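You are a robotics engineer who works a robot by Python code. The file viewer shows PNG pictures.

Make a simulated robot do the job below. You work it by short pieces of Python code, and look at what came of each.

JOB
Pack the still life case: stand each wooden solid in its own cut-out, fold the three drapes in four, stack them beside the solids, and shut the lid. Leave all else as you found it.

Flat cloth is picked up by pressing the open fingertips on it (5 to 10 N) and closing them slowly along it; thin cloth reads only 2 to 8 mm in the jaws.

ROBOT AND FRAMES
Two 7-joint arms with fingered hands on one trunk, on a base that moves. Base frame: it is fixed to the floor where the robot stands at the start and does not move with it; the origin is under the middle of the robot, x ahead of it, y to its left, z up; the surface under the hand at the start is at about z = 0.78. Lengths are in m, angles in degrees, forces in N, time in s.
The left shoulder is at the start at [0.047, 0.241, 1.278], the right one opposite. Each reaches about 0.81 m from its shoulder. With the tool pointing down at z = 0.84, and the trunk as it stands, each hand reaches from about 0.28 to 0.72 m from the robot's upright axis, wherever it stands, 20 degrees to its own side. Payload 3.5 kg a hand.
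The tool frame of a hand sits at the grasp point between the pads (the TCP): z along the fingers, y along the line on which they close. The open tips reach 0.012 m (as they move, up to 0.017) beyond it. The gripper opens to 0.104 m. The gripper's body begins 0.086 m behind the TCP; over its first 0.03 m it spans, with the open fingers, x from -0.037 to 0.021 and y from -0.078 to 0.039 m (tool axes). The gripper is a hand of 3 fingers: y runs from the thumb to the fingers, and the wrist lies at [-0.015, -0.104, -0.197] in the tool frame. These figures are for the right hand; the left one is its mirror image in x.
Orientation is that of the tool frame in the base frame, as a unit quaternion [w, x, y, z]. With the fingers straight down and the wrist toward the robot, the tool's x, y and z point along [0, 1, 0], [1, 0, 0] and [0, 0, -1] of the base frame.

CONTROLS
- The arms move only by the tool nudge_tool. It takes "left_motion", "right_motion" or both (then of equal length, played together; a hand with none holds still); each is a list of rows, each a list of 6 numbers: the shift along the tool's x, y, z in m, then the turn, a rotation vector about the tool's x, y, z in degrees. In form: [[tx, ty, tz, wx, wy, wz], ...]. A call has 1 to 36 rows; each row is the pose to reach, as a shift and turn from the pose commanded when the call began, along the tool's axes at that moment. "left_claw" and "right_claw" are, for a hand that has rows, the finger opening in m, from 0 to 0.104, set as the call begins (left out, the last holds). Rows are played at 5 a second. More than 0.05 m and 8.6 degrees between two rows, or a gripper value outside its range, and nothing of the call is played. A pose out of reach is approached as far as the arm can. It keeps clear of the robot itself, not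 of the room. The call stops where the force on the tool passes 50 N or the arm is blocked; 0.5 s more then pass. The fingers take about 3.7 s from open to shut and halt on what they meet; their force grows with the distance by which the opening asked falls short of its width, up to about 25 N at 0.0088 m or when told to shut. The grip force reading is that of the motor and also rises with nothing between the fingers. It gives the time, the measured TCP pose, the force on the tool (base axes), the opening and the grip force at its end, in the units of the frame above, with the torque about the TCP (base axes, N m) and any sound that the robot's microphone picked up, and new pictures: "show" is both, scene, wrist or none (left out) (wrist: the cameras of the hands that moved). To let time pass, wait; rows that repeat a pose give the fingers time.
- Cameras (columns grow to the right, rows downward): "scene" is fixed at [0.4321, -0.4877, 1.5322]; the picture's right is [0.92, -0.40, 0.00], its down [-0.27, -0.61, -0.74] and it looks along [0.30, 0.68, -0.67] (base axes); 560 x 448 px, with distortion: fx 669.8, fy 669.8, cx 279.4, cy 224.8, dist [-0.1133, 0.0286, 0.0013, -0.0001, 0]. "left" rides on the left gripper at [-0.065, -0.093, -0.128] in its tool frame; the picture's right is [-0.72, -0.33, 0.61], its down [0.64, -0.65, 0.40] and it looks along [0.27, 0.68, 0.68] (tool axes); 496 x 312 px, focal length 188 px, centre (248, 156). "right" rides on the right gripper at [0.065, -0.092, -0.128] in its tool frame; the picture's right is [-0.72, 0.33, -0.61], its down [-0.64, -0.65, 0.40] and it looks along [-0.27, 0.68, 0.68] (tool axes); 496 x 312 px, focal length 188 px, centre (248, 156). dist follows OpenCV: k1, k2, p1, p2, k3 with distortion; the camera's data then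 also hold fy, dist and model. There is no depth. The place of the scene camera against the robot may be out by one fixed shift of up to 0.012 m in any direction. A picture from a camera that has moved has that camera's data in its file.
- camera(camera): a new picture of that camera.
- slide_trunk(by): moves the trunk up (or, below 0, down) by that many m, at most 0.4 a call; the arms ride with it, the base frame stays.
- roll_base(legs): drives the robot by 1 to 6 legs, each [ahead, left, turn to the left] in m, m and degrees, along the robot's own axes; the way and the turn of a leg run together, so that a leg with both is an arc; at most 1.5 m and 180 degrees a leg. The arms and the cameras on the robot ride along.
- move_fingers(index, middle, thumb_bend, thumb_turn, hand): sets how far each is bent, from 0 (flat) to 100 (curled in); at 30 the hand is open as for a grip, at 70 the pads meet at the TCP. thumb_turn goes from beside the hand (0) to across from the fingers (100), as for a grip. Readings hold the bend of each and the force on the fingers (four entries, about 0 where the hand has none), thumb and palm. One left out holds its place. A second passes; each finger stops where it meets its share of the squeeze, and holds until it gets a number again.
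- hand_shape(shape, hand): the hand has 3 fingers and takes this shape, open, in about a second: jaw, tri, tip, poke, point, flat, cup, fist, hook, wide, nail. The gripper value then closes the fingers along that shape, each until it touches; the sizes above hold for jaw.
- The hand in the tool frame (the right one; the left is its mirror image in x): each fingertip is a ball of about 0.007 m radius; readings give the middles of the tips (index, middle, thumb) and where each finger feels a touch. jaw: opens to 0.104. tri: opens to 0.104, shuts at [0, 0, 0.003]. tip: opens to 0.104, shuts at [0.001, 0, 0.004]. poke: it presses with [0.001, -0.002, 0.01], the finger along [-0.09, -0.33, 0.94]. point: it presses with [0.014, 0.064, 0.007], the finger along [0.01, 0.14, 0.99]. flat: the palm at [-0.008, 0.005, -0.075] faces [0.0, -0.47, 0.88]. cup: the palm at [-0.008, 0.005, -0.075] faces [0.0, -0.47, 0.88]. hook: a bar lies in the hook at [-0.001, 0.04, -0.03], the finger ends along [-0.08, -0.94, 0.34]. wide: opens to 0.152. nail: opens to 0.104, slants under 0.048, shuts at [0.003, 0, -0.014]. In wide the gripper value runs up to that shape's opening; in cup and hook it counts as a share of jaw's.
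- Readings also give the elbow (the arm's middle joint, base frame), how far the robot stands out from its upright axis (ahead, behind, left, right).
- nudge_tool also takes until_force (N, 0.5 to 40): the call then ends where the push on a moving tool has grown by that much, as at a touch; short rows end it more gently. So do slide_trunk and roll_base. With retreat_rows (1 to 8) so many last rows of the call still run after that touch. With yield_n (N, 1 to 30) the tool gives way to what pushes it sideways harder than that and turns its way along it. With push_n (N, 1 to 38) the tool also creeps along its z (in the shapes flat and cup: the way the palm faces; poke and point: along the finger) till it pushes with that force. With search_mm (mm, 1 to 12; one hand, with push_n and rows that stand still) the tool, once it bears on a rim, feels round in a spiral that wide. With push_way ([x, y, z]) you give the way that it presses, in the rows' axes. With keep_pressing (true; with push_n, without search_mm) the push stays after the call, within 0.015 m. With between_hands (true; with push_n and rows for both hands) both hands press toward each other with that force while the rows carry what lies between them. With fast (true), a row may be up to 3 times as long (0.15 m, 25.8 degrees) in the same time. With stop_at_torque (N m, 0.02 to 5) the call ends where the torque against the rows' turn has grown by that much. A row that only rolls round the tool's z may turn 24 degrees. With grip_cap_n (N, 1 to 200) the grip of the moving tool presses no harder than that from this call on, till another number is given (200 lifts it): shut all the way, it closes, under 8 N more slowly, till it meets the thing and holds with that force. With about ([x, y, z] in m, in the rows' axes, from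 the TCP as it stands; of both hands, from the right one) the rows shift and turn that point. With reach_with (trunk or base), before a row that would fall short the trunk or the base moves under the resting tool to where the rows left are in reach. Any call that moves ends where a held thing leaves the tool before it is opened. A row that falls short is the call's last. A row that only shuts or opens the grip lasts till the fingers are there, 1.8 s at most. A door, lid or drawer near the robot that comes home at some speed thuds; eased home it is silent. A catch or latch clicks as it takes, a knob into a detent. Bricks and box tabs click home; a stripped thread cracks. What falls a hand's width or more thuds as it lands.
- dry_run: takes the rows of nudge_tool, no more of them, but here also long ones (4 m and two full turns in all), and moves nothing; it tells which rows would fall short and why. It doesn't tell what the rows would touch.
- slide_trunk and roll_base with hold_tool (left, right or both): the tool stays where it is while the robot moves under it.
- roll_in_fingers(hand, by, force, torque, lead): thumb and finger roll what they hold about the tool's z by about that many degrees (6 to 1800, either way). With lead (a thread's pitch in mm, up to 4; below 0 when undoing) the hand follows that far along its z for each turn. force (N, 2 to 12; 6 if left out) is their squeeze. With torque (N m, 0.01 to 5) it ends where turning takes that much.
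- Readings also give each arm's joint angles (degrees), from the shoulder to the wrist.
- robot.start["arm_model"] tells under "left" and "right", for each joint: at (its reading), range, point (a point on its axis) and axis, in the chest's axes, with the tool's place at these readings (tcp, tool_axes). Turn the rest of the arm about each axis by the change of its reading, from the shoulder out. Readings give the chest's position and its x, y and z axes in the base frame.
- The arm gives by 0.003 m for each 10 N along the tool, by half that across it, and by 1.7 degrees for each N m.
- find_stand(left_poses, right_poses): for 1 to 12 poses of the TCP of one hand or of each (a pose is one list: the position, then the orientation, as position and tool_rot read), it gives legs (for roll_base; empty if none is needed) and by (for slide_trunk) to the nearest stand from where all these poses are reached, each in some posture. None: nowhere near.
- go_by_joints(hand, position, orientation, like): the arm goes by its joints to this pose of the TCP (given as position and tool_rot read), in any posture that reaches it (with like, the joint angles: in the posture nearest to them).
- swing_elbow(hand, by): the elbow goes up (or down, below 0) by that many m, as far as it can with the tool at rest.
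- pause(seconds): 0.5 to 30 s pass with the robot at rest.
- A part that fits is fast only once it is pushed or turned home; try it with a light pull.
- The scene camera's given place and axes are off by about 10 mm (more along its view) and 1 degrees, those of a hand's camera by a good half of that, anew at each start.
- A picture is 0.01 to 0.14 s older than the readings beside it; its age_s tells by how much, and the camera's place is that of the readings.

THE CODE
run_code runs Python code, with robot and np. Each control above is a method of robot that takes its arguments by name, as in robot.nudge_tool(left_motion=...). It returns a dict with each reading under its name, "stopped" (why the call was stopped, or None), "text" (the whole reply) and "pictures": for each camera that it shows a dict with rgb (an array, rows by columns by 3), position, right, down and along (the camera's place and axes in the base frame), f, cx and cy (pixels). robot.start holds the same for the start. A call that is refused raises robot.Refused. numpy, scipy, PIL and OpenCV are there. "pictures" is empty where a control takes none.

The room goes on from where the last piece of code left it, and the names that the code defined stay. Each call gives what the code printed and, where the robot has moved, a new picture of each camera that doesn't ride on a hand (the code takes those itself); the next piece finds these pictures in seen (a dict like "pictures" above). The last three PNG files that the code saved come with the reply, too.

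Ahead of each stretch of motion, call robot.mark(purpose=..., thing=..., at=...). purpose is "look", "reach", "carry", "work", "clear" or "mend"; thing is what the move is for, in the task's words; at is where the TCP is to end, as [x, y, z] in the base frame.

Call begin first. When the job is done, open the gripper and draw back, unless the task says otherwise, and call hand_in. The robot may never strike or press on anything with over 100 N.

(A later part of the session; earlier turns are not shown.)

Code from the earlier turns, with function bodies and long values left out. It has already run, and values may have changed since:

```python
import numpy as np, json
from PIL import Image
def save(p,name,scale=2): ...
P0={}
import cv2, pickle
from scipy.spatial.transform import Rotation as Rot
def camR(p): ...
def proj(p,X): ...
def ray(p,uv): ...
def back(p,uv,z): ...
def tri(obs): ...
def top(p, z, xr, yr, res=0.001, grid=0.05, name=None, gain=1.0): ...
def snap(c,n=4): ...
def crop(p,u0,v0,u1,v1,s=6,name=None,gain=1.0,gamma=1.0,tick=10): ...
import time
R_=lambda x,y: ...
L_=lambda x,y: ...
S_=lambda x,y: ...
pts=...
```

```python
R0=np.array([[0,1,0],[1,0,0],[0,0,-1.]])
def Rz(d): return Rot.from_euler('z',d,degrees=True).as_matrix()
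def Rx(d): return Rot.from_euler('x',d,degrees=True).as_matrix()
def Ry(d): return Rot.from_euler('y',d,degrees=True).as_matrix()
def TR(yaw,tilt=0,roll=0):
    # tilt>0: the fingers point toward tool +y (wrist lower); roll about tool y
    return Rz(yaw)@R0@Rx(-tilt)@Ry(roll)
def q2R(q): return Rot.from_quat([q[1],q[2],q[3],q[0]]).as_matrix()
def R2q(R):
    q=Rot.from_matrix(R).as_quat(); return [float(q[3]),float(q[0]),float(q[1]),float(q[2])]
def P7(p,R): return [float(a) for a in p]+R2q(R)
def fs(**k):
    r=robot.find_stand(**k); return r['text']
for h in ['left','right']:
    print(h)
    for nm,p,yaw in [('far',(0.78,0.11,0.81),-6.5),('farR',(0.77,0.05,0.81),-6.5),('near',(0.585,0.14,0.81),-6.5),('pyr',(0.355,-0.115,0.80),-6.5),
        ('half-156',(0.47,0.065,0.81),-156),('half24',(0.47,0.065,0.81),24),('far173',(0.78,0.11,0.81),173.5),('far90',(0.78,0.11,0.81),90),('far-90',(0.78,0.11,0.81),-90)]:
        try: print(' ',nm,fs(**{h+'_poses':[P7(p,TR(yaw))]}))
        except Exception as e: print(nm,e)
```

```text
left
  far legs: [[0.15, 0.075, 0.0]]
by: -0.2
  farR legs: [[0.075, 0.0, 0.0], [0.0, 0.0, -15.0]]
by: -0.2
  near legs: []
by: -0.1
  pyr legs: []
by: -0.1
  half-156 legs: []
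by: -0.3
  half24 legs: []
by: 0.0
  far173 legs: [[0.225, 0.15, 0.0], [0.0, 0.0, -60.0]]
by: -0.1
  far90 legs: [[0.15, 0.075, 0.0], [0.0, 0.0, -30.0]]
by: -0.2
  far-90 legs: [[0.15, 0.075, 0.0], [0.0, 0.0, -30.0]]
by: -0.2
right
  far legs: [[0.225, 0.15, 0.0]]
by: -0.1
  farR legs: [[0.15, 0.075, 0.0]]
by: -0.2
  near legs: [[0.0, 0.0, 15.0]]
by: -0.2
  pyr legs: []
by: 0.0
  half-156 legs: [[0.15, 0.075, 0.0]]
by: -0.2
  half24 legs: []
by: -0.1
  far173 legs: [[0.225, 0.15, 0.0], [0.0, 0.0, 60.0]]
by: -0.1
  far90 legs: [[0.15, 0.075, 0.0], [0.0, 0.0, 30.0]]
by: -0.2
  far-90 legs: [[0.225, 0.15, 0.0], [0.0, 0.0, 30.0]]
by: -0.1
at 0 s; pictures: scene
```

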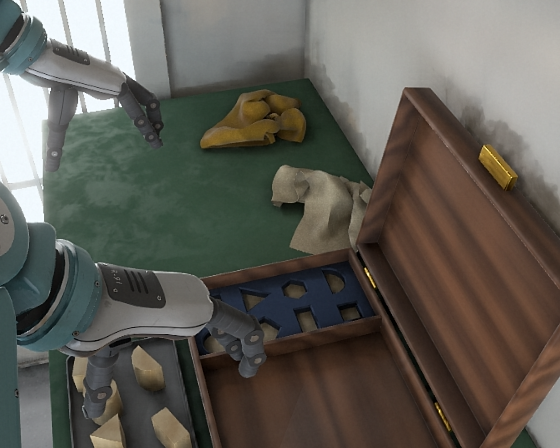

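```python
crop(P0['scene'],0,280,140,448,6,'a.png',gamma=0.7)
crop(P0['right'],0,200,200,312,7,'b.png',gamma=0.7)
crop(P0['left'],100,190,496,312,4,'c.png',gamma=0.9)
picks={'cube':((0.40,0.095,0.815),-13),'cyl':((0.405,0.04,0.815),-6),'half':((0.47,0.065,0.815),-156),'rect':((0.472,-0.04,0.815),19),'tri':((0.40,-0.018,0.815),-70),'pent':((0.41,-0.10,0.815),-10),'hex':((0.462,-0.14,0.815),25),'pyr':((0.353,-0.115,0.79),-8)}
far=[P7((0.778,0.12,0.815),TR(-6.5)),P7((0.77,0.055,0.80),TR(-6.5))]
for h in ['left','right']:
    for k,(p,y) in picks.items():
        print(h,k,fs(**{h+'_poses':far+[P7(p,TR(y))]}).replace('\n',' '))
```

```text
left cube legs: [[0.075, 0.0, 0.0], [0.0, 0.0, -60.0]] by: 0.0
left cyl legs: [[0.075, 0.0, 0.0], [0.0, 0.0, -60.0]] by: 0.0
left half legs: [[0.075, 0.0, 0.0], [0.0, 0.0, -15.0]] by: -0.2
left rect legs: [[0.075, 0.0, 0.0], [0.0, 0.0, -15.0]] by: -0.2
left tri legs: [[0.075, 0.075, 0.0], [0.0, 0.0, -30.0]] by: -0.1
left pent legs: [[0.0, 0.0, -15.0]] by: -0.3
left hex legs: [[0.075, 0.0, 0.0], [0.0, 0.0, -15.0]] by: -0.2
left pyr legs: [[0.0, 0.0, -30.0]] by: -0.2
right cube legs: [[0.0, 0.0, 30.0]] by: -0.3
right cyl legs: [[0.075, 0.075, 0.0], [0.0, 0.0, 60.0]] by: 0.0
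right half legs: [[0.225, 0.15, 0.0]] by: -0.1
right rect legs: [[0.075, 0.075, 0.0], [0.0, 0.0, 60.0]] by: 0.0
right tri legs: [[0.075, 0.0, 0.0], [0.0, 0.0, 30.0]] by: -0.2
right pent legs: [[0.075, 0.075, 0.0], [0.0, 0.0, 60.0]] by: 0.0
right hex legs: [[0.225, 0.15, 0.0], [0.0, 0.0, 30.0]] by: -0.1
right pyr legs: [[0.225, 0.15, 0.0], [0.0, 0.0, 30.0]] by: -0.1
at 0 s; pictures: scene, a.png, b.png, c.png
```

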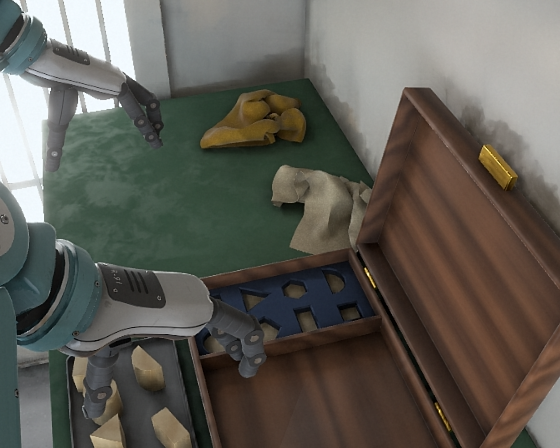

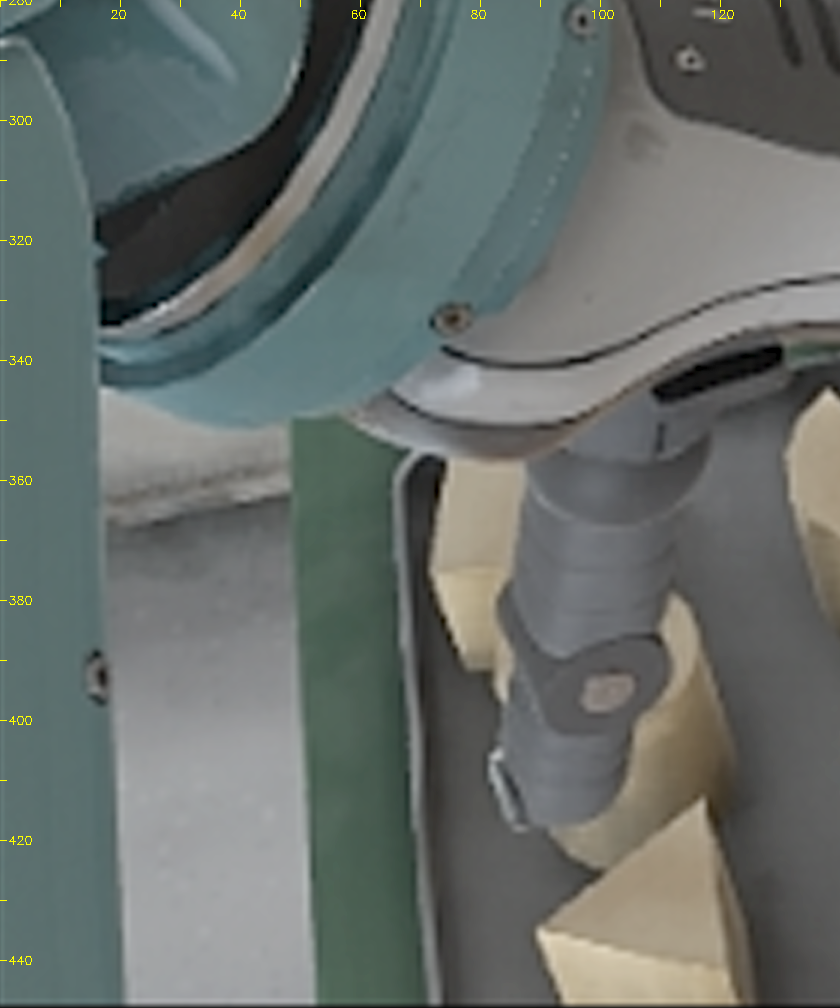

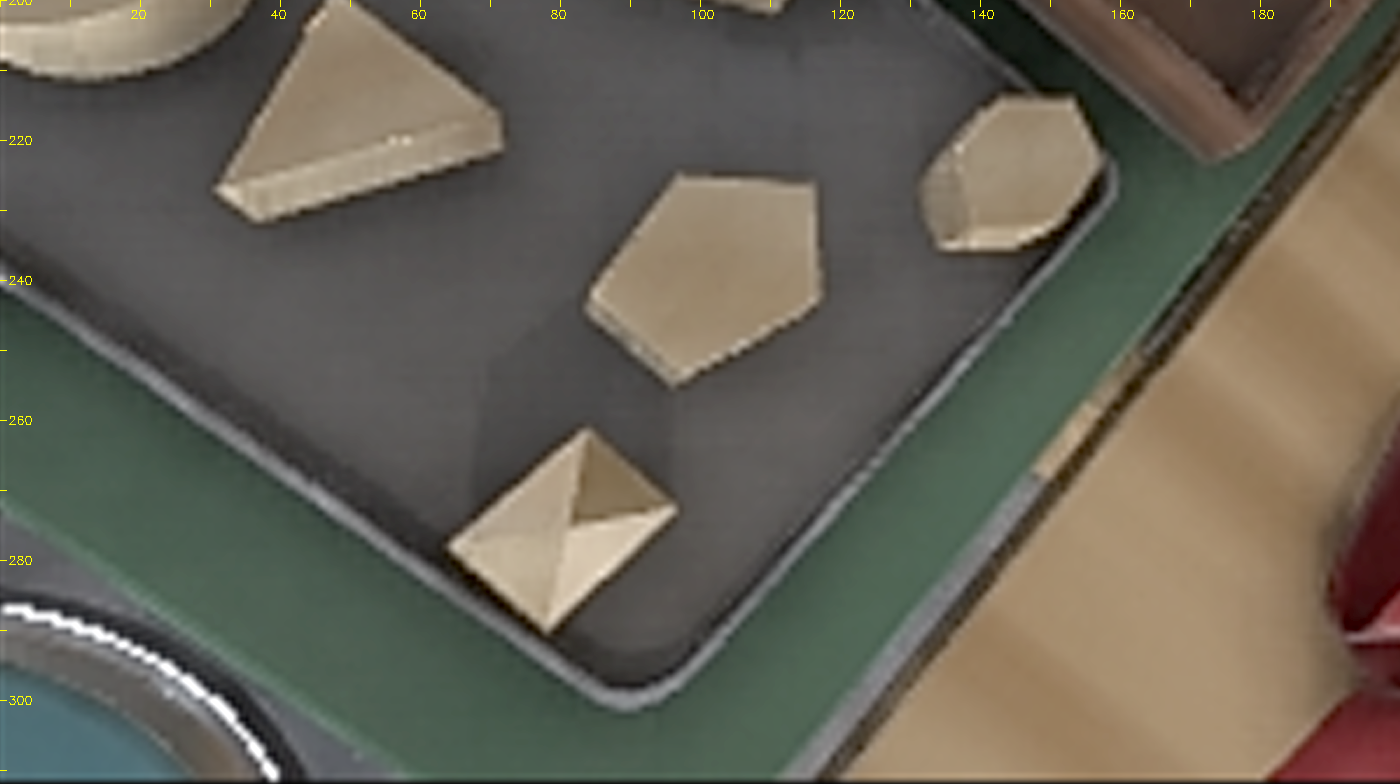

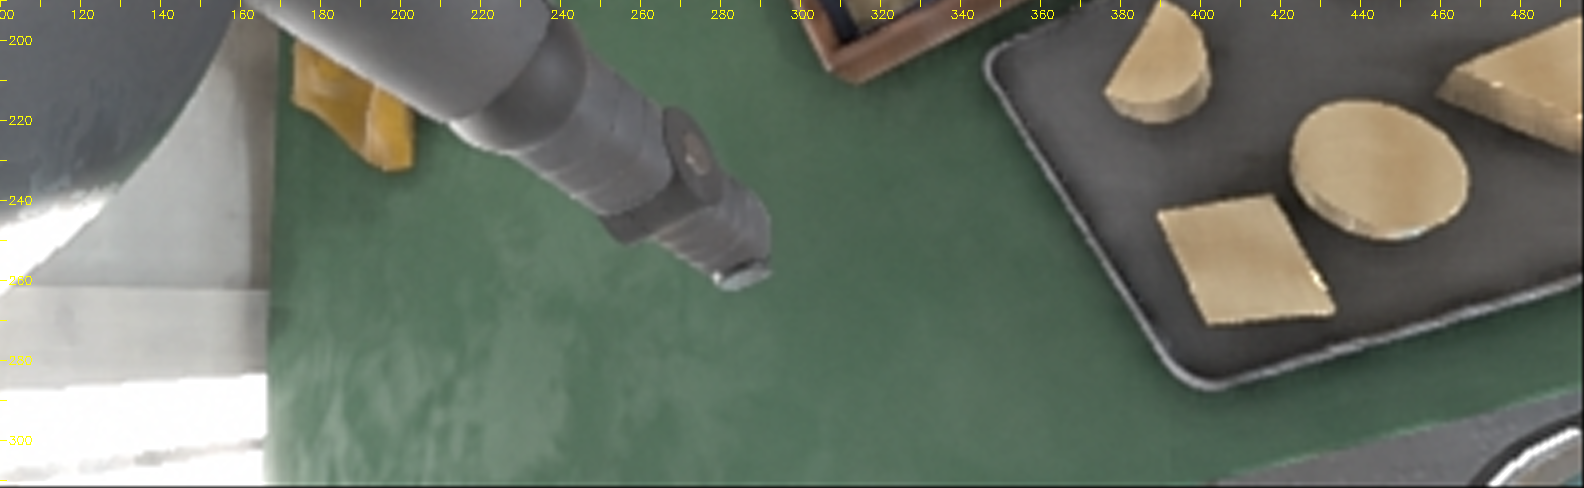

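```python
lib = r'''
from scipy.optimize import least_squares
from scipy.spatial import ConvexHull
from scipy.ndimage import map_coordinates, gaussian_filter
NAMES=['cube','cyl','half','rect','tri','pent','hex','pyr']
def poly(n,G,c=0.0):
    a=G[n+'.a']
    if n in('cube','pyr'):
        h=a/2+c; return np.array([[h,h],[-h,h],[-h,-h],[h,-h]])
    if n=='rect':
        h=a/2+c; k=G['rect.b']/2+c; return np.array([[h,k],[-h,k],[-h,-k],[h,-k]])
    if n=='half':
        d=G['half.b']; t=np.radians(np.linspace(-90,90,19))
        P=np.stack([-d/2+(d+c)*np.cos(t),(a+c)*np.sin(t)],1)
        if c>1e-5: P=np.vstack([P,[[-d/2-c,a+c],[-d/2-c,-a-c]]])
        return P
    N={'cyl':40,'tri':3,'pent':5,'hex':6}[n]; t=np.arange(N)*2*np.pi/N+(np.pi/6 if n=='hex' else 0)
    r=a+c/np.cos(np.pi/N); return np.stack([r*np.cos(t),r*np.sin(t)],1)
def solid_local(n,G):
    P=poly(n,G); h=G[n+'.h']; B=np.c_[P,np.zeros(len(P))]
    return np.vstack([B,[[0,0,h]]]) if n=='pyr' else np.vstack([B,B+[0,0,h]])
def rz(d):
    c,s=np.cos(np.radians(d)),np.sin(np.radians(d)); return np.array([[c,-s,0],[s,c,0],[0,0,1]])
def solid_tray(n,G): return solid_local(n,G)@rz(G[n+'.yaw']).T+[G[n+'.x'],G[n+'.y'],G['ztray']]
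def cut_pts(n,G,z):
    P=poly(n,G,G['clr']); return np.c_[P,np.zeros(len(P))]@rz(G['cyaw']).T+[G[n+'.cx'],G[n+'.cy'],z]
def corr(p,G):
    c=p['cam']; R=camR(p); q=dict(p)
    pos=np.array(p['position'])+np.array([G[c+'.t%d'%i] for i in range(3)])@R
    R=Rot.from_rotvec(np.radians([G[c+'.r%d'%i] for i in range(3)])).as_matrix()@R
    vid=p.get('vid')
    if vid is not None and ('v%d.t0'%vid) in G:
        pos=pos+np.array([G['v%d.t%d'%(vid,i)] for i in range(3)])
        R=R@Rot.from_rotvec(np.radians([G['v%d.r%d'%(vid,i)] for i in range(3)])).as_matrix()
    q['position']=pos; q['right'],q['down'],q['along']=R
    return q
def hull2(uv):
    return uv[ConvexHull(uv).vertices]
def sdist(H,pts):
    E=np.roll(H,-1,0)-H; L=np.linalg.norm(E,axis=1); ok=L>1e-9
    N=np.stack([E[ok,1],-E[ok,0]],1)/L[ok,None]
    return (pts@N.T-np.sum(H[ok]*N,1)).max(1)
def regions(q,obj,G):
    kind,n=obj[:2]
    if kind=='s': return [hull2(proj(q,solid_tray(n,G)))]
    if kind=='c': return [hull2(proj(q,cut_pts(n,G,G['ztop']))),hull2(proj(q,cut_pts(n,G,G['ztop']-G['depth'])))]
    if kind=='h': return [hull2(proj(q,held_pts(n,G,obj[2])))]
    if kind=='p': return [hull2(proj(q,solid_local(n,G)@rz(G[n+'.pyaw']).T+[G[n+'.px'],G[n+'.py'],G[n+'.pz']]))]
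def held_pts(n,G,T):
    # in-hand pose: the solid's frame is the tool frame turned upright
    Rl=Rot.from_rotvec(np.radians([G[n+'.hr0'],G[n+'.hr1'],0])).as_matrix()@rz(G[n+'.hr2'])
    X=solid_local(n,G)@Rl.T+[G[n+'.ht%d'%i] for i in range(3)]
    return X@(T[1]@R0).T+T[0]
def inview(q,X,m=0):
    c=(X-q['position'])@camR(q).T
    if c[:,2].min()<0.02: return False
    if 'dist' in q and np.abs(c[:,:2]/c[:,2:]).max()>0.7: return False
    uv=proj(q,X); h,w=q['rgb'].shape[:2]
    return uv[:,0].max()>m and uv[:,0].min()<w-m and uv[:,1].max()>m and uv[:,1].min()<h-m
def measure(q,obj,G,rng=2.0,step=1.0):
    Hs=regions(q,obj,G); P=[];Nn=[]
    for i,H in enumerate(Hs):
        E=np.roll(H,-1,0)-H; L=np.linalg.norm(E,axis=1); cum=np.r_[0,np.cumsum(L)]
        s=np.arange(0,cum[-1],max(step,cum[-1]/160)); k=np.searchsorted(cum,s,side='right')-1
        pts=H[k]+E[k]*((s-cum[k])/L[k])[:,None]; nn=np.stack([E[k,1],-E[k,0]],1)/L[k,None]
        ok=np.ones(len(pts),bool)
        T=E/L[:,None]; sharp=np.sum(T*np.roll(T,1,0),1)<0.8
        if sharp.any(): ok&=np.linalg.norm(pts[:,None]-H[sharp][None],axis=2).min(1)>1.5
        for j,H2 in enumerate(Hs):
            if j!=i: ok&=sdist(H2,pts)<-0.8
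        P.append(pts[ok]);Nn.append(nn[ok])
    P=np.vstack(P);Nn=np.vstack(Nn); im=q['rgb'].astype(float); h,w=im.shape[:2]
    ok=(P[:,0]>3)&(P[:,0]<w-4)&(P[:,1]>3)&(P[:,1]<h-4); P=P[ok];Nn=Nn[ok]
    if len(P)==0: return P
    ch=gaussian_filter(im[...,0],0.5)
    t=np.arange(-rng-0.5,rng+0.51,0.1); S=P[:,None]+Nn[:,None]*t[None,:,None]
    v=map_coordinates(ch,[S[...,1],S[...,0]],order=3,mode='nearest')
    g=v[:,:-10]-v[:,10:]; tt=t[5:-5]; k=g.argmax(1); gm=g.max(1)
    M=P+Nn*tt[k][:,None]
    col=lambda X:np.stack([map_coordinates(im[...,c],[X[:,1],X[:,0]],order=1,mode='nearest') for c in range(3)],1)
    ci=col(M-Nn*2); co=col(M+Nn*2)
    tan=lambda c:(c[:,0]-c[:,2])/(c[:,0]+c[:,2]+1)
    Tn=np.stack([-Nn[:,1],Nn[:,0]],1); f=lambda X:map_coordinates(ch,[X[:,1],X[:,0]],order=3,mode='nearest')
    gt=np.abs(f(M+Tn*0.7)-f(M-Tn*0.7))/1.4
    ok=(k>0)&(k<len(tt)-1)&(gm>7)&(tan(ci)>0.06)&(gt<0.35*gm)
    if obj[0]=='c': ok&=(tan(co)<-0.04)&(co[:,0]<0.8*ci[:,0])
    else: ok&=(tan(co)<tan(ci)-0.06)&(co[:,0]<0.85*ci[:,0])
    return M[ok]
def fit(G,views,free,prior,rng=2.0,iters=3,fs=0.3,extra=None,verbose=True):
    G=dict(G)
    for it in range(iters):
        obs=[]
        for p in views:
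            q=corr(p,G)
            for o in p['objs']:
                X={'s':lambda:solid_tray(o[1],G),'c':lambda:cut_pts(o[1],G,G['ztop']),'h':lambda:held_pts(o[1],G,o[2]),'p':lambda:solid_local(o[1],G)+[G[o[1]+'.px'],G[o[1]+'.py'],G[o[1]+'.pz']]}[o[0]]()
                if not inview(q,X): continue
                M=measure(q,o,G,rng)
                if len(M)>=4: obs.append((p,o,M))
        def dep(k,p,o):
            a=k.split('.')[0]
            if a in('left','right','scene'): return a==p['cam']
            if a in NAMES: return a==o[1]
            if a[0]=='v' and a[1:].isdigit(): return int(a[1:])==p.get('vid')
            return True
        def r1(G,q,o,M):
            return np.max([sdist(H,M) for H in regions(q,o,G)],0)-G.get(q['cam']+'.b'+('c' if o[0]=='c' else 's'),0)
        for gn in range(3):
            qs={id(p):corr(p,G) for p in views}
            rs=[r1(G,qs[id(p)],o,M) for p,o,M in obs]; idx=np.r_[0,np.cumsum([len(r) for r in rs])]
            r=np.concatenate(rs); J=np.zeros((len(r),len(free)))
            ex=extra(G) if extra else np.zeros(0); Je=np.zeros((len(ex),len(free)))
            for j,k in enumerate(free):
                e=0.01 if ('yaw' in k or '.r' in k and k[-1].isdigit() or '.hr' in k or k.endswith('.bc') or k.endswith('.bs')) else 2e-5
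                G2=dict(G);G2[k]+=e; a=k.split('.')[0]; camp=a in('left','right','scene') or (a[0]=='v' and a[1:].isdigit()); q2={}
                for i,(p,o,M) in enumerate(obs):
                    if dep(k,p,o):
                        if camp and id(p) not in q2: q2[id(p)]=corr(p,G2)
                        J[idx[i]:idx[i+1],j]=(r1(G2,q2[id(p)] if camp else qs[id(p)],o,M)-rs[i])/e
                if extra: Je[:,j]=(extra(G2)-ex)/e
            w=1/(1+(r/fs)**2)/0.6**2
            A=J.T@(J*w[:,None])+Je.T@Je; b=-J.T@(w*r)-Je.T@ex
            for j,k in enumerate(free):
                m,s=prior.get(k,(G[k],5.0 if 'yaw' in k else 0.01)); A[j,j]+=1/s**2; b[j]+=(m-G[k])/s**2
            d=np.linalg.solve(A,b)
            for j,k in enumerate(free): G[k]+=d[j]
        if verbose: print('it',it,'n',len(r),'med',np.median(np.abs(r)).round(3),'rms',np.sqrt(np.mean(r**2)).round(3))
    sd=dict(zip(free,np.sqrt(np.diag(np.linalg.inv(A)))))
    return G,sd,obs
def overlay(p,G,box,s=5,name=None,obs=None,gamma=0.8):
    q=corr(p,G); o=crop(p,*box,s,None,gamma=gamma)
    f=lambda uv:((uv-box[:2])*s*16).astype(np.int32)
    for ob in p['objs']:
        try:
            for H in regions(q,ob,G):
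                if np.abs(H).max()<3000: cv2.polylines(o,[f(H)],True,(255,0,0),1,cv2.LINE_AA,4)
        except Exception as e: pass
    if obs:
        for pp,ob,M in obs:
            if pp is p:
                for m in f(M): cv2.circle(o,tuple(int(a) for a in m),20,(0,255,0),-1,cv2.LINE_AA,4)
    if name: Image.fromarray(o).save(name)
    return o
'''
exec(lib)
G={}
for c in ['left','right','scene']:
    for i in range(3): G[c+'.t%d'%i]=0.;G[c+'.r%d'%i]=0.
    G[c+'.bs']=0.;G[c+'.bc']=0.
PRI={}
for c in ['left','right','scene']:
    for i in range(3): PRI[c+'.t%d'%i]=(0,0.008 if c=='scene' else 0.004);PRI[c+'.r%d'%i]=(0,0.8 if c=='scene' else 0.45)
    PRI[c+'.bs']=(0,0.15);PRI[c+'.bc']=(0,0.15)
# coarse bundle from hand-picked points, with the finger tips seen by the scene camera
good=[k for k in pts if k not in('cut_tri_R',)]
ck=[k for k in PRI if '.b' not in k]
def res(x):
    g=dict(G); g.update(zip(ck,x)); qs={c:corr(P0[c],g) for c in P0}; r=[]
    for k in good:
        ob=[(qs[c],uv) for c,uv in pts[k].items()]; X,_=tri(ob)
        for q,uv in ob: r+=list((proj(q,X)-uv)/0.6)
    r+=[g[k]/PRI[k][1] for k in ck]
    return np.array(r)
s=least_squares(res,np.zeros(len(ck)),x_scale=[PRI[k][1] for k in ck],loss='soft_l1'); G.update(zip(ck,s.x))
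print({k:round(float(G[k]),4) for k in ck})
Q={c:corr(P0[c],G) for c in P0}
for k in good:
    X,e=tri([(Q[c],uv) for c,uv in pts[k].items()]); print(k,X.round(4),np.array(e).ravel())
top(Q['right'],0.82,(0.32,0.53),(-0.2,0.15),0.0003,0.02,'a.png');top(Q['left'],0.82,(0.32,0.53),(-0.2,0.15),0.0003,0.02,'b.png');
a=[top(Q[c],0.786,(0.53,0.83),(0.01,0.2),0.0004,0.02,gain=1.5) for c in Q]; Image.fromarray(np.hstack(a)).save('c.png')
```

```text
{'left.t0': -0.0001, 'left.r0': 0.0728, 'left.t1': 0.0009, 'left.r1': 0.0191, 'left.t2': -0.0003, 'left.r2': 0.2215, 'right.t0': 0.0013, 'right.r0': 0.0883, 'right.t1': -0.0018, 'right.r1': -0.0295, 'right.t2': 0.0012, 'right.r2': -0.0872, 'scene.t0': -0.0061, 'scene.r0': 0.0466, 'scene.t1': 0.0049, 'scene.r1': 0.2646, 'scene.t2': -0.0015, 'scene.r2': -0.1288}
caseFL [0.5505 0.1906 0.8045] [ 0.3 -0.2  0.1  0.2]
caseFLb [0.5473 0.1878 0.7713] [-0.  0. -0. -0.]
caseBL [0.8203 0.1525 0.8103] [-0.7 -0.2  0.5 -0.2  0.8 -0.8]
halfA [0.4664 0.0891 0.8223] [-0.3 -0.2  0.  -0.1  0.   0.2]
halfB [0.4859 0.0454 0.821 ] [ 0.  -0.3 -0.  -0.1 -0.3  0.4]
rectA [ 0.4736 -0.0134  0.8175] [-0.3 -0.2  0.1 -0.1  0.1  0.3]
rectB [ 0.4895 -0.0597  0.8204] [ 0.2 -0.2 -0.   0.  -0.3  0.3]
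rectC [ 0.4528 -0.0213  0.8193] [ 0.1  0.8 -0.5 -0.   0.1 -0.7]
triA [ 0.416  -0.0028  0.8223] [ 0.2  0.2  0.2  0.2  0.3 -0.3]
cut_tri_apex [0.6754 0.134  0.7887] [ 0.1  0.6 -0.1 -0.   0.1 -0.8]
cut_rect_FL [0.6926 0.0912 0.7893] [ 0.   0.1 -0.1 -0.  -0.1 -0. ]
cut_sq_FL [0.7552 0.0736 0.7882] [ 0.1 -0.3  0.5  0.3  0.4 -0.5]
hinge1 [0.8131 0.0829 0.8126] [ 0.1 -0.1  0.1  0.1  0.  -0. ]
beige_corner [0.7485 0.2315 0.7675] [ 0.3 -0.1 -0.2  0.1 -0.4  0.5]
divB [0.7916 0.0171 0.8038] [-0.6  1.  -1.8 -1.2 -1.3  1.6]
at 0 s; pictures: a.png, b.png, c.png
```

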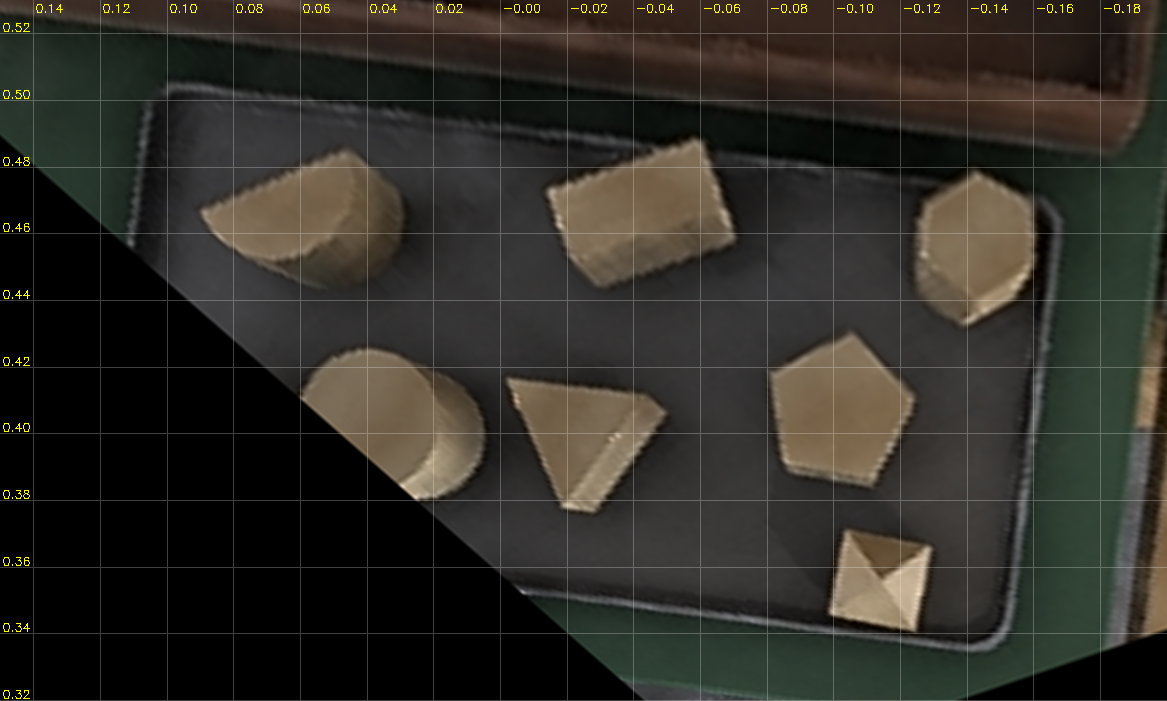

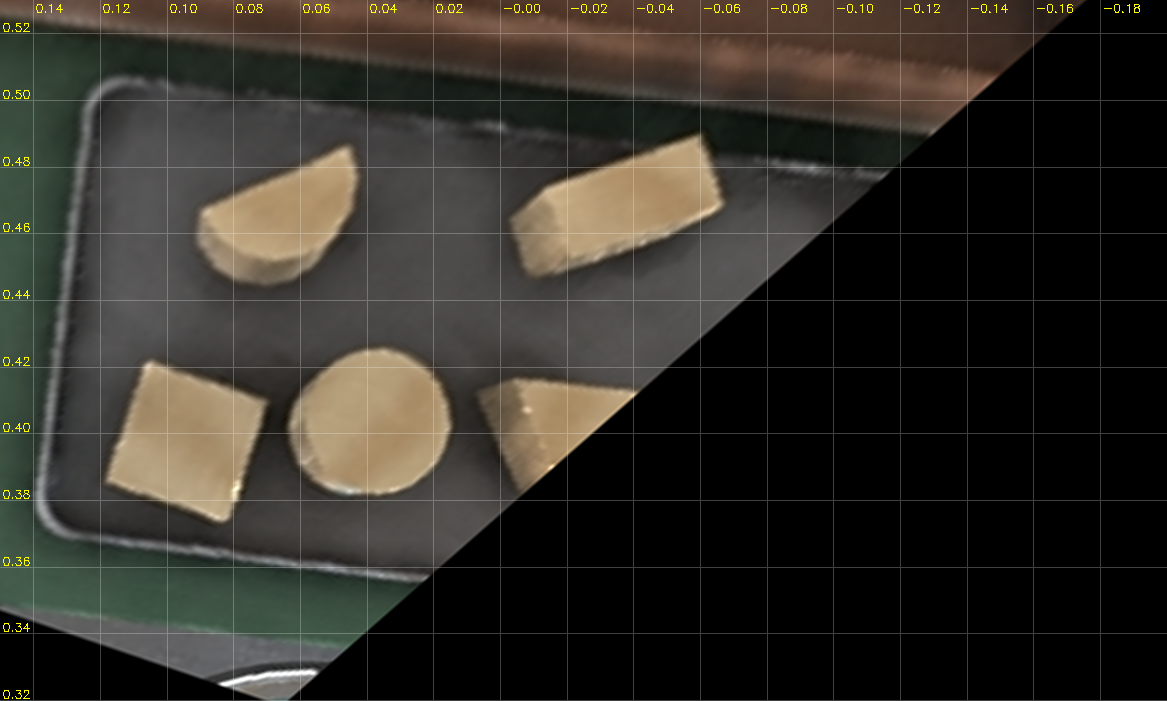

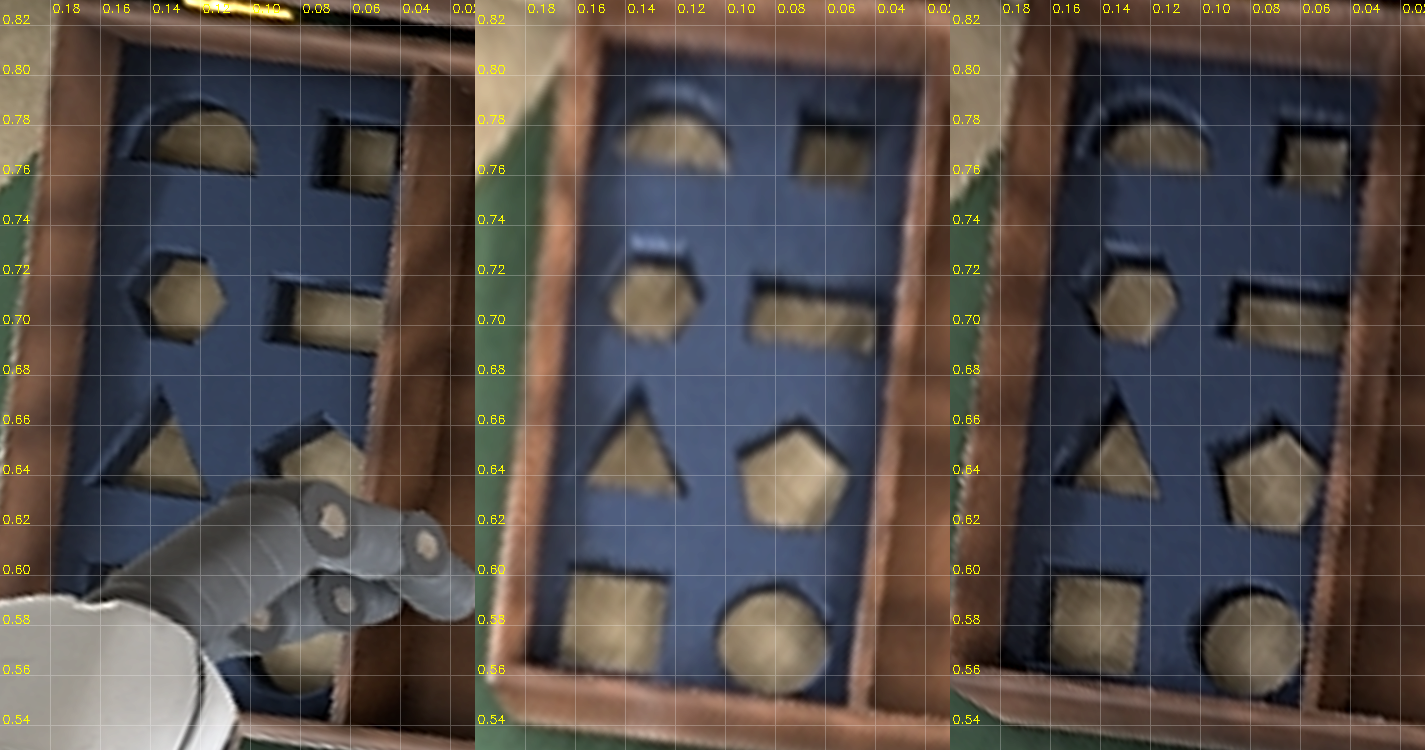

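```python
init={'cube':(0.3975,0.094,-19,0.037,0.579,0.144),'cyl':(0.404,0.037,0,0.022,0.573,0.0795),'half':(0.4655,0.0625,-156,0.024,0.776,0.1215),'rect':(0.471,-0.04,19,0.0215,0.703,0.0655),
'tri':(0.402,-0.0215,-66.5,0.0235,0.647,0.137),'pent':(0.408,-0.1015,-11,0.0225,0.639,0.073),'hex':(0.4595,-0.1425,29,0.019,0.711,0.129),'pyr':(0.355,-0.1145,-10,0.028,0.769,0.057)}
for n,v in init.items():
    for k,a in zip(['x','y','yaw','a','cx','cy'],v): G[n+'.'+k]=a
    G[n+'.h']=0.045
G['rect.b']=0.049;G['half.b']=0.024;G['pyr.h']=0.04
G.update(ztray=0.775,ztop=0.788,depth=0.009,clr=0.001,cyaw=-6.5)
S_ALL=[('s',n) for n in NAMES];C_ALL=[('c',n) for n in NAMES]
P0['left']['objs']=S_ALL+C_ALL;P0['right']['objs']=S_ALL+C_ALL
P0['scene']['objs']=[('s',n) for n in ['half','rect','tri']]+[('c',n) for n in ['tri','hex','half','rect','pyr','pent']]
VIEWS=[P0['left'],P0['right'],P0['scene']]
for n in NAMES: PRI[n+'.h']=(0.045,0.008)
def freeall(G): return [k for k in G if k!='cyl.yaw']
t=time.time()
G1,sd,obs=fit(G,VIEWS,freeall(G),PRI,rng=2.5,iters=4); print(time.time()-t)
def show(G,sd):
    grp={}
    for k in G:
        a,_,b=k.partition('.'); ang=('yaw' in k or (b[:1]=='r' or b[:2]=='hr') or b in('bs','bc')); m=1 if ang else 1000
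        if a[0]=='v' and a[1:].isdigit(): continue
        if k in sd: grp.setdefault(a if b else 'glob',[]).append('%s=%.2f(%.2f)'%(b or a,G[k]*m,sd[k]*m))
    for a,v in grp.items(): print(a,' '.join(v))
show(G1,sd)
overlay(P0['right'],G1,(0,50,190,300),5,'a.png',obs);overlay(P0['left'],G1,(270,100,496,280),6,'b.png',obs);overlay(P0['scene'],G1,(70,250,380,448),4,'c.png',obs);
```

```text
it 0 n 1814 med 0.099 rms 0.212
it 1 n 1832 med 0.087 rms 0.214
it 2 n 1825 med 0.078 rms 0.223
it 3 n 1819 med 0.078 rms 0.224
3.2645349502563477
left t0=0.64(2.39) r0=0.07(0.21) t1=1.96(2.47) r1=-0.10(0.18) t2=0.78(2.26) r2=0.18(0.22) bs=0.13(0.09) bc=0.03(0.08)
right t0=2.88(2.33) r0=0.11(0.20) t1=-1.25(2.33) r1=0.21(0.16) t2=1.50(2.29) r2=-0.11(0.19) bs=0.05(0.08) bc=0.08(0.08)
scene t0=-6.94(3.31) r0=0.47(0.16) t1=-1.54(3.38) r1=0.28(0.19) t2=-0.94(4.81) r2=0.03(0.21) bs=0.03(0.10) bc=-0.07(0.12)
cube x=396.95(1.96) y=94.12(2.05) yaw=-18.51(0.59) a=38.32(0.56) cx=581.89(2.13) cy=145.12(2.30) h=42.70(4.81)
cyl x=402.52(1.92) y=37.98(1.93) a=21.23(0.20) cx=573.26(2.04) cy=80.74(2.07) h=49.32(0.95)
half x=463.86(1.86) y=63.13(1.96) yaw=-156.89(0.45) a=23.92(0.25) cx=775.93(3.05) cy=120.59(2.51) h=45.95(0.71) b=24.12(0.34)
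rect x=469.97(1.85) y=-40.45(1.90) yaw=18.59(0.33) a=22.34(0.28) cx=702.40(2.60) cy=64.54(2.22) h=43.62(0.73) b=48.47(0.50)
tri x=400.85(1.92) y=-22.17(1.90) yaw=-66.38(0.39) a=24.22(0.25) cx=646.04(2.36) cy=137.20(2.33) h=48.06(0.89)
pent x=406.62(1.98) y=-101.81(2.04) yaw=-9.79(0.89) a=23.48(0.31) cx=637.78(2.28) cy=72.74(2.12) h=43.39(3.37)
hex x=457.90(1.98) y=-143.52(2.20) yaw=30.07(2.06) a=18.77(0.28) cx=710.60(2.68) cy=128.91(2.39) h=48.97(2.41)
pyr x=355.79(2.15) y=-114.15(2.15) yaw=-11.04(1.28) a=26.58(0.57) cx=766.96(2.98) cy=56.23(2.33) h=45.00(8.00)
glob ztray=775.13(4.18) ztop=785.60(4.18) depth=8.78(0.74) clr=0.74(0.25) cyaw=-7.32(0.54)
at 0 s; pictures: a.png, b.png, c.png
```

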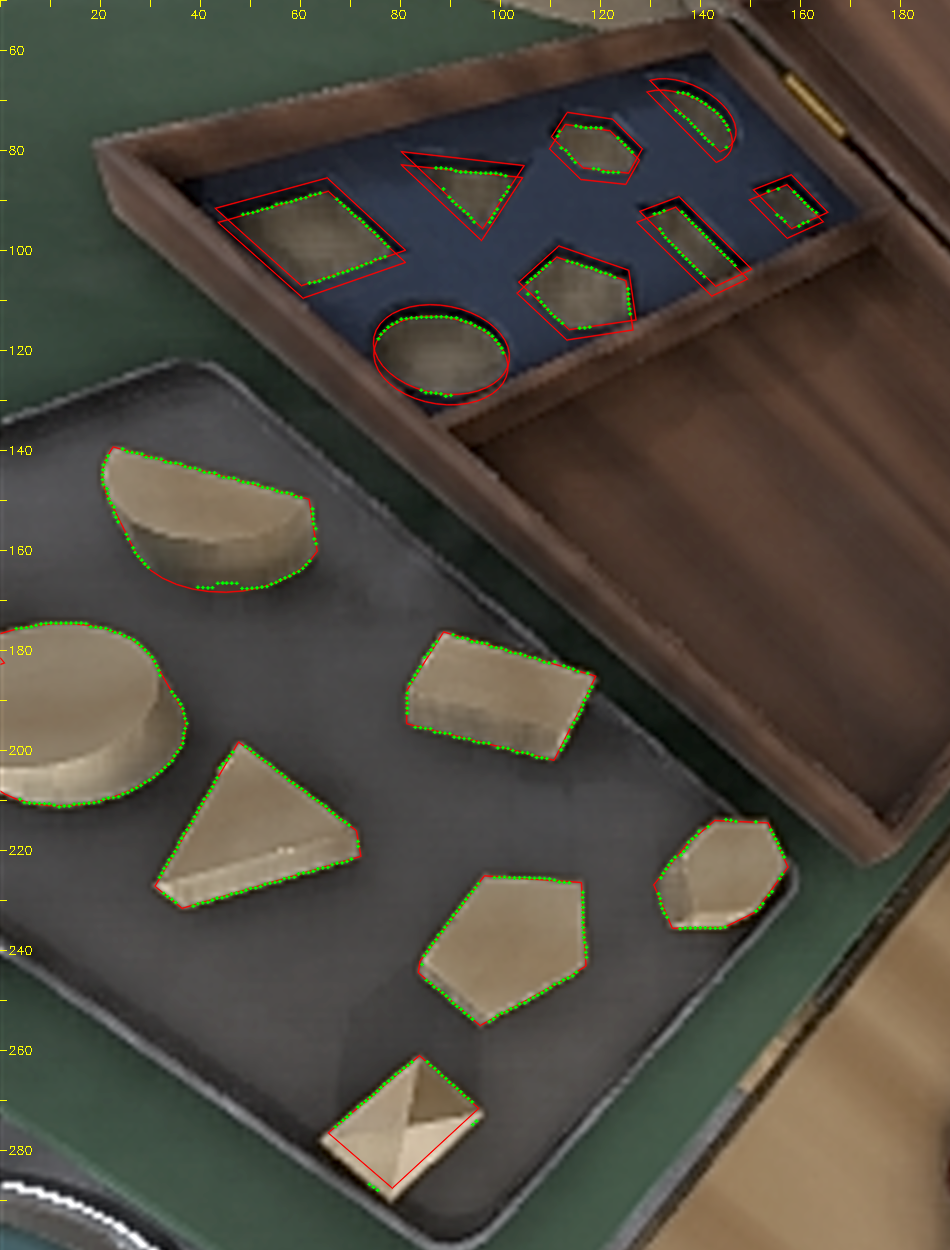

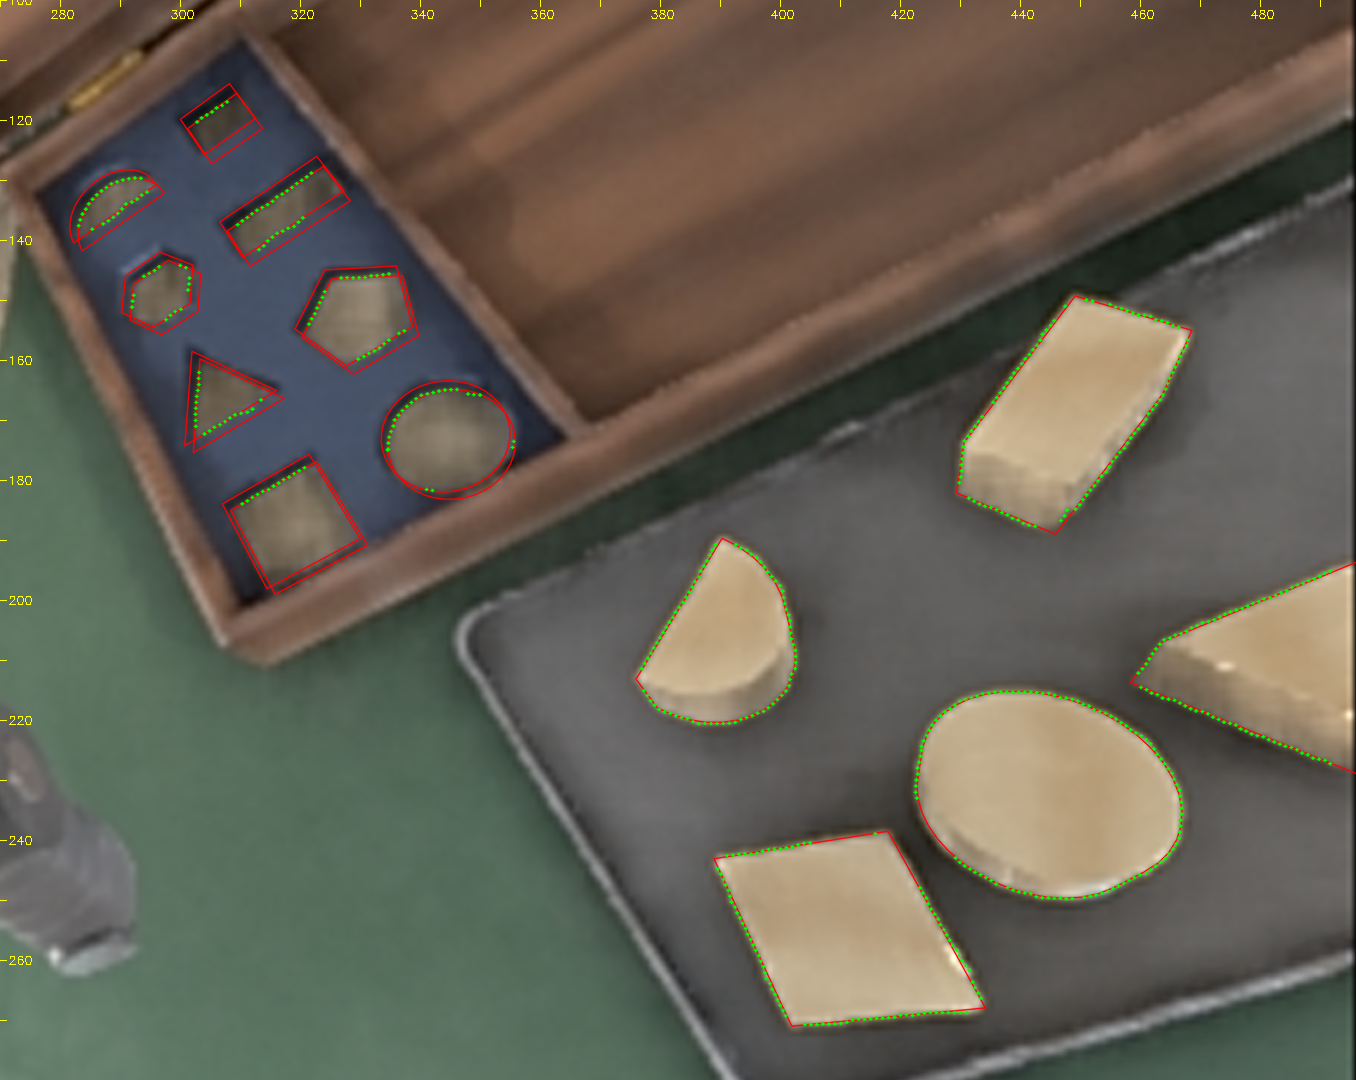

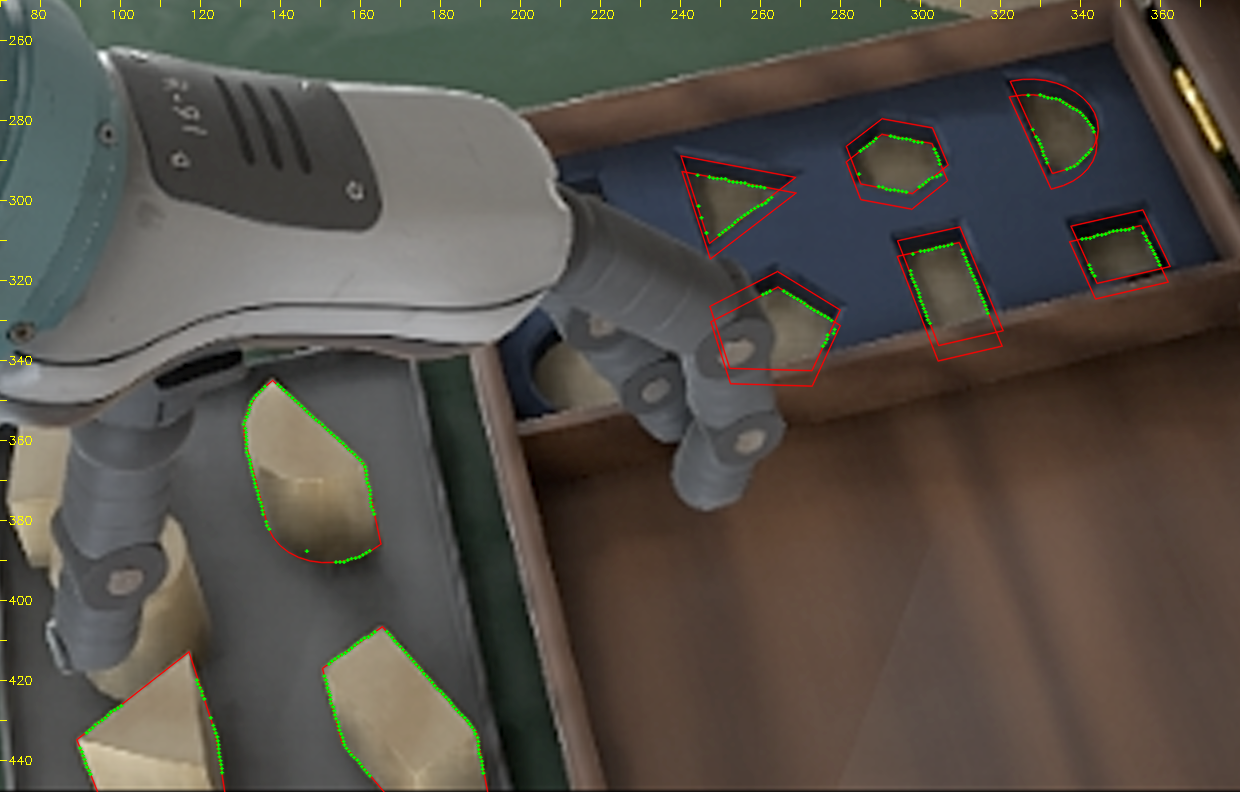

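```python
G=G1
AM=robot.start['arm_model']
def rotm(a,t):
    a=np.asarray(a,float);a=a/np.linalg.norm(a); K=np.array([[0,-a[2],a[1]],[a[2],0,-a[0]],[-a[1],a[0],0]])
    return np.eye(3)+np.sin(t)*K+(1-np.cos(t))*K@K
def fk(h,q,full=False):
    m=AM[h]; R=np.eye(3); t=np.zeros(3); pts=[];axs=[]
    for i in range(7):
        p=np.array(m['point'][i]);a=np.array(m['axis'][i]); pts.append(R@p+t);axs.append(R@a)
        Ri=rotm(a,np.radians(q[i]-m['at'][i])); t=t+R@(p-Ri@p); R=R@Ri
    P=R@np.array(m['tcp'])+t; Rt=R@np.array(m['tool_axes']).T
    return (P,Rt,np.array(pts),np.array(axs)) if full else (P,Rt)
def ik(h,p,R,chest,q0,margin=6,n=60):
    cp,cR=chest; pl=cR.T@(np.array(p)-cp); Rl=cR.T@R; q=np.array(q0,float); rg=np.array(AM[h]['range']); lo=rg[:,0]+margin;hi=rg[:,1]-margin; mid=rg.mean(1); half=(rg[:,1]-rg[:,0])/2
    for it in range(n):
        P,Rt,pts,axs=fk(h,q,True)
        e=np.r_[pl-P,0.3*Rot.from_matrix(Rl@Rt.T).as_rotvec()]
        if np.linalg.norm(e)<3e-4 and it>3: break
        J=np.vstack([np.cross(axs,P-pts).T,0.3*axs.T])
        if np.linalg.norm(e)>0.08: e*=0.08/np.linalg.norm(e)
        w=np.ones(7)
        for k in range(2):
            Jw=J*w; dq=w*(Jw.T@np.linalg.solve(Jw@Jw.T+1e-4*np.eye(6),e))
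            z=-0.08*((q-mid)/half)**5*w; dq+=(z-np.linalg.pinv(Jw)@Jw@z)*w
            qn=q+np.degrees(dq); w=np.where((qn<lo)|(qn>hi),0.01,w)
        q=np.clip(qn,lo,hi)
    P,Rt,pts,axs=fk(h,q,True)
    err=np.linalg.norm(np.r_[pl-P,0.3*Rot.from_matrix(Rl@Rt.T).as_rotvec()])
    return q,err,pts@cR.T+cp
def chest_at(x,y,hd,dz,pitch=4.4,fx=0.0274):
    return (np.array([x,y,0])+Rz(hd)@np.array([fx,0,1.2796+dz]),Rz(hd)@Ry(pitch))
S=robot.start
print(ik('left',S['left_position'],q2R(S['left_tool_rot']),(np.array(S['chest position']),np.array(S['chest axes']).T),S['left_joint angles'])[:2])
gy={'cube':-18.5,'cyl':-7,'half':-157,'rect':18.6,'tri':-66.4,'pent':-9.8,'hex':-30,'pyr':-11}
def test(h,st):
    ch=chest_at(*st); out=[]
    for n in NAMES:
        q,e,_=ik(h,(G[n+'.x'],G[n+'.y'],0.81),TR(gy[n]),ch,AM[h]['at'],n=120); q2,e2,_=ik(h,(G[n+'.cx'],G[n+'.cy'],0.81),TR(-7),ch,AM[h]['at'],n=120)
        out.append('%s %d/%d(%d,%d)'%(n,e*1000,e2*1000,q[3],q2[3]))
    print(h,st,' '.join(out))
for st in [(0,0,0,-0.1),(0,0,0,-0.2),(0.075,0,-15,-0.2),(0.075,0,-15,-0.1),(0.075,0.03,-25,-0.1),(0.085,0.05,-30,-0.1),(0.085,0.08,-30,-0.13),(0.085,0.08,-30,-0.2),(0.085,0.0,-30,-0.08)]: test('left',st)
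```

```text
(array([ 67.93186936,  40.7765798 , -56.8445804 , 122.98106808,
        44.70255655, -99.42719305,  64.08851051]), np.float64(1.6099709857222126e-05))
left (0, 0, 0, -0.1) cube 0/0(124,83) cyl 0/0(117,81) half 0/66(38,18) rect 0/13(83,15) tri 0/0(104,60) pent 0/0(93,57) hex 0/8(77,14) pyr 0/69(99,18)
left (0, 0, 0, -0.2) cube 0/0(133,92) cyl 0/0(125,90) half 0/47(53,14) rect 0/0(92,27) tri 0/0(112,70) pent 0/0(102,68) hex 0/0(86,33) pyr 0/50(107,15)
left (0.075, 0, -15, -0.2) cube 91/0(138,127) cyl 48/0(138,125) half 0/0(101,72) rect 0/0(119,92) tri 13/0(138,112) pent 0/0(124,110) hex 0/0(114,94) pyr 0/0(125,70)
left (0.075, 0, -15, -0.1) cube 39/0(138,118) cyl 3/0(138,116) half 0/0(93,62) rect 0/0(111,84) tri 0/0(131,103) pent 0/0(115,102) hex 0/0(106,86) pyr 0/0(117,60)
left (0.075, 0.03, -25, -0.1) cube 53/0(138,125) cyl 12/0(138,123) half 0/0(101,76) rect 0/0(113,93) tri 0/0(135,112) pent 0/0(116,109) hex 0/0(109,96) pyr 0/0(116,73)
left (0.085, 0.05, -30, -0.1) cube 58/0(138,130) cyl 14/0(138,127) half 0/0(107,84) rect 0/0(114,99) tri 0/0(137,117) pent 0/0(116,114) hex 0/0(110,102) pyr 0/0(115,81)
left (0.085, 0.08, -30, -0.13) cube 62/0(138,132) cyl 11/0(138,127) half 0/0(107,85) rect 0/0(111,99) tri 0/0(137,119) pent 0/0(113,114) hex 0/0(106,103) pyr 0/0(112,81)
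left (0.085, 0.08, -30, -0.2) cube 94/1(138,138) cyl 37/0(138,133) half 0/0(112,90) rect 0/0(116,104) tri 23/0(138,124) pent 0/0(118,119) hex 0/0(111,108) pyr 0/0(117,86)
left (0.085, 0.0, -30, -0.08) cube 58/0(138,129) cyl 29/0(138,128) half 0/0(108,83) rect 0/0(121,101) tri 10/0(138,116) pent 0/0(124,115) hex 0/0(117,101) pyr 0/0(123,83)
at 0 s; pictures: none, as the robot has not moved
```

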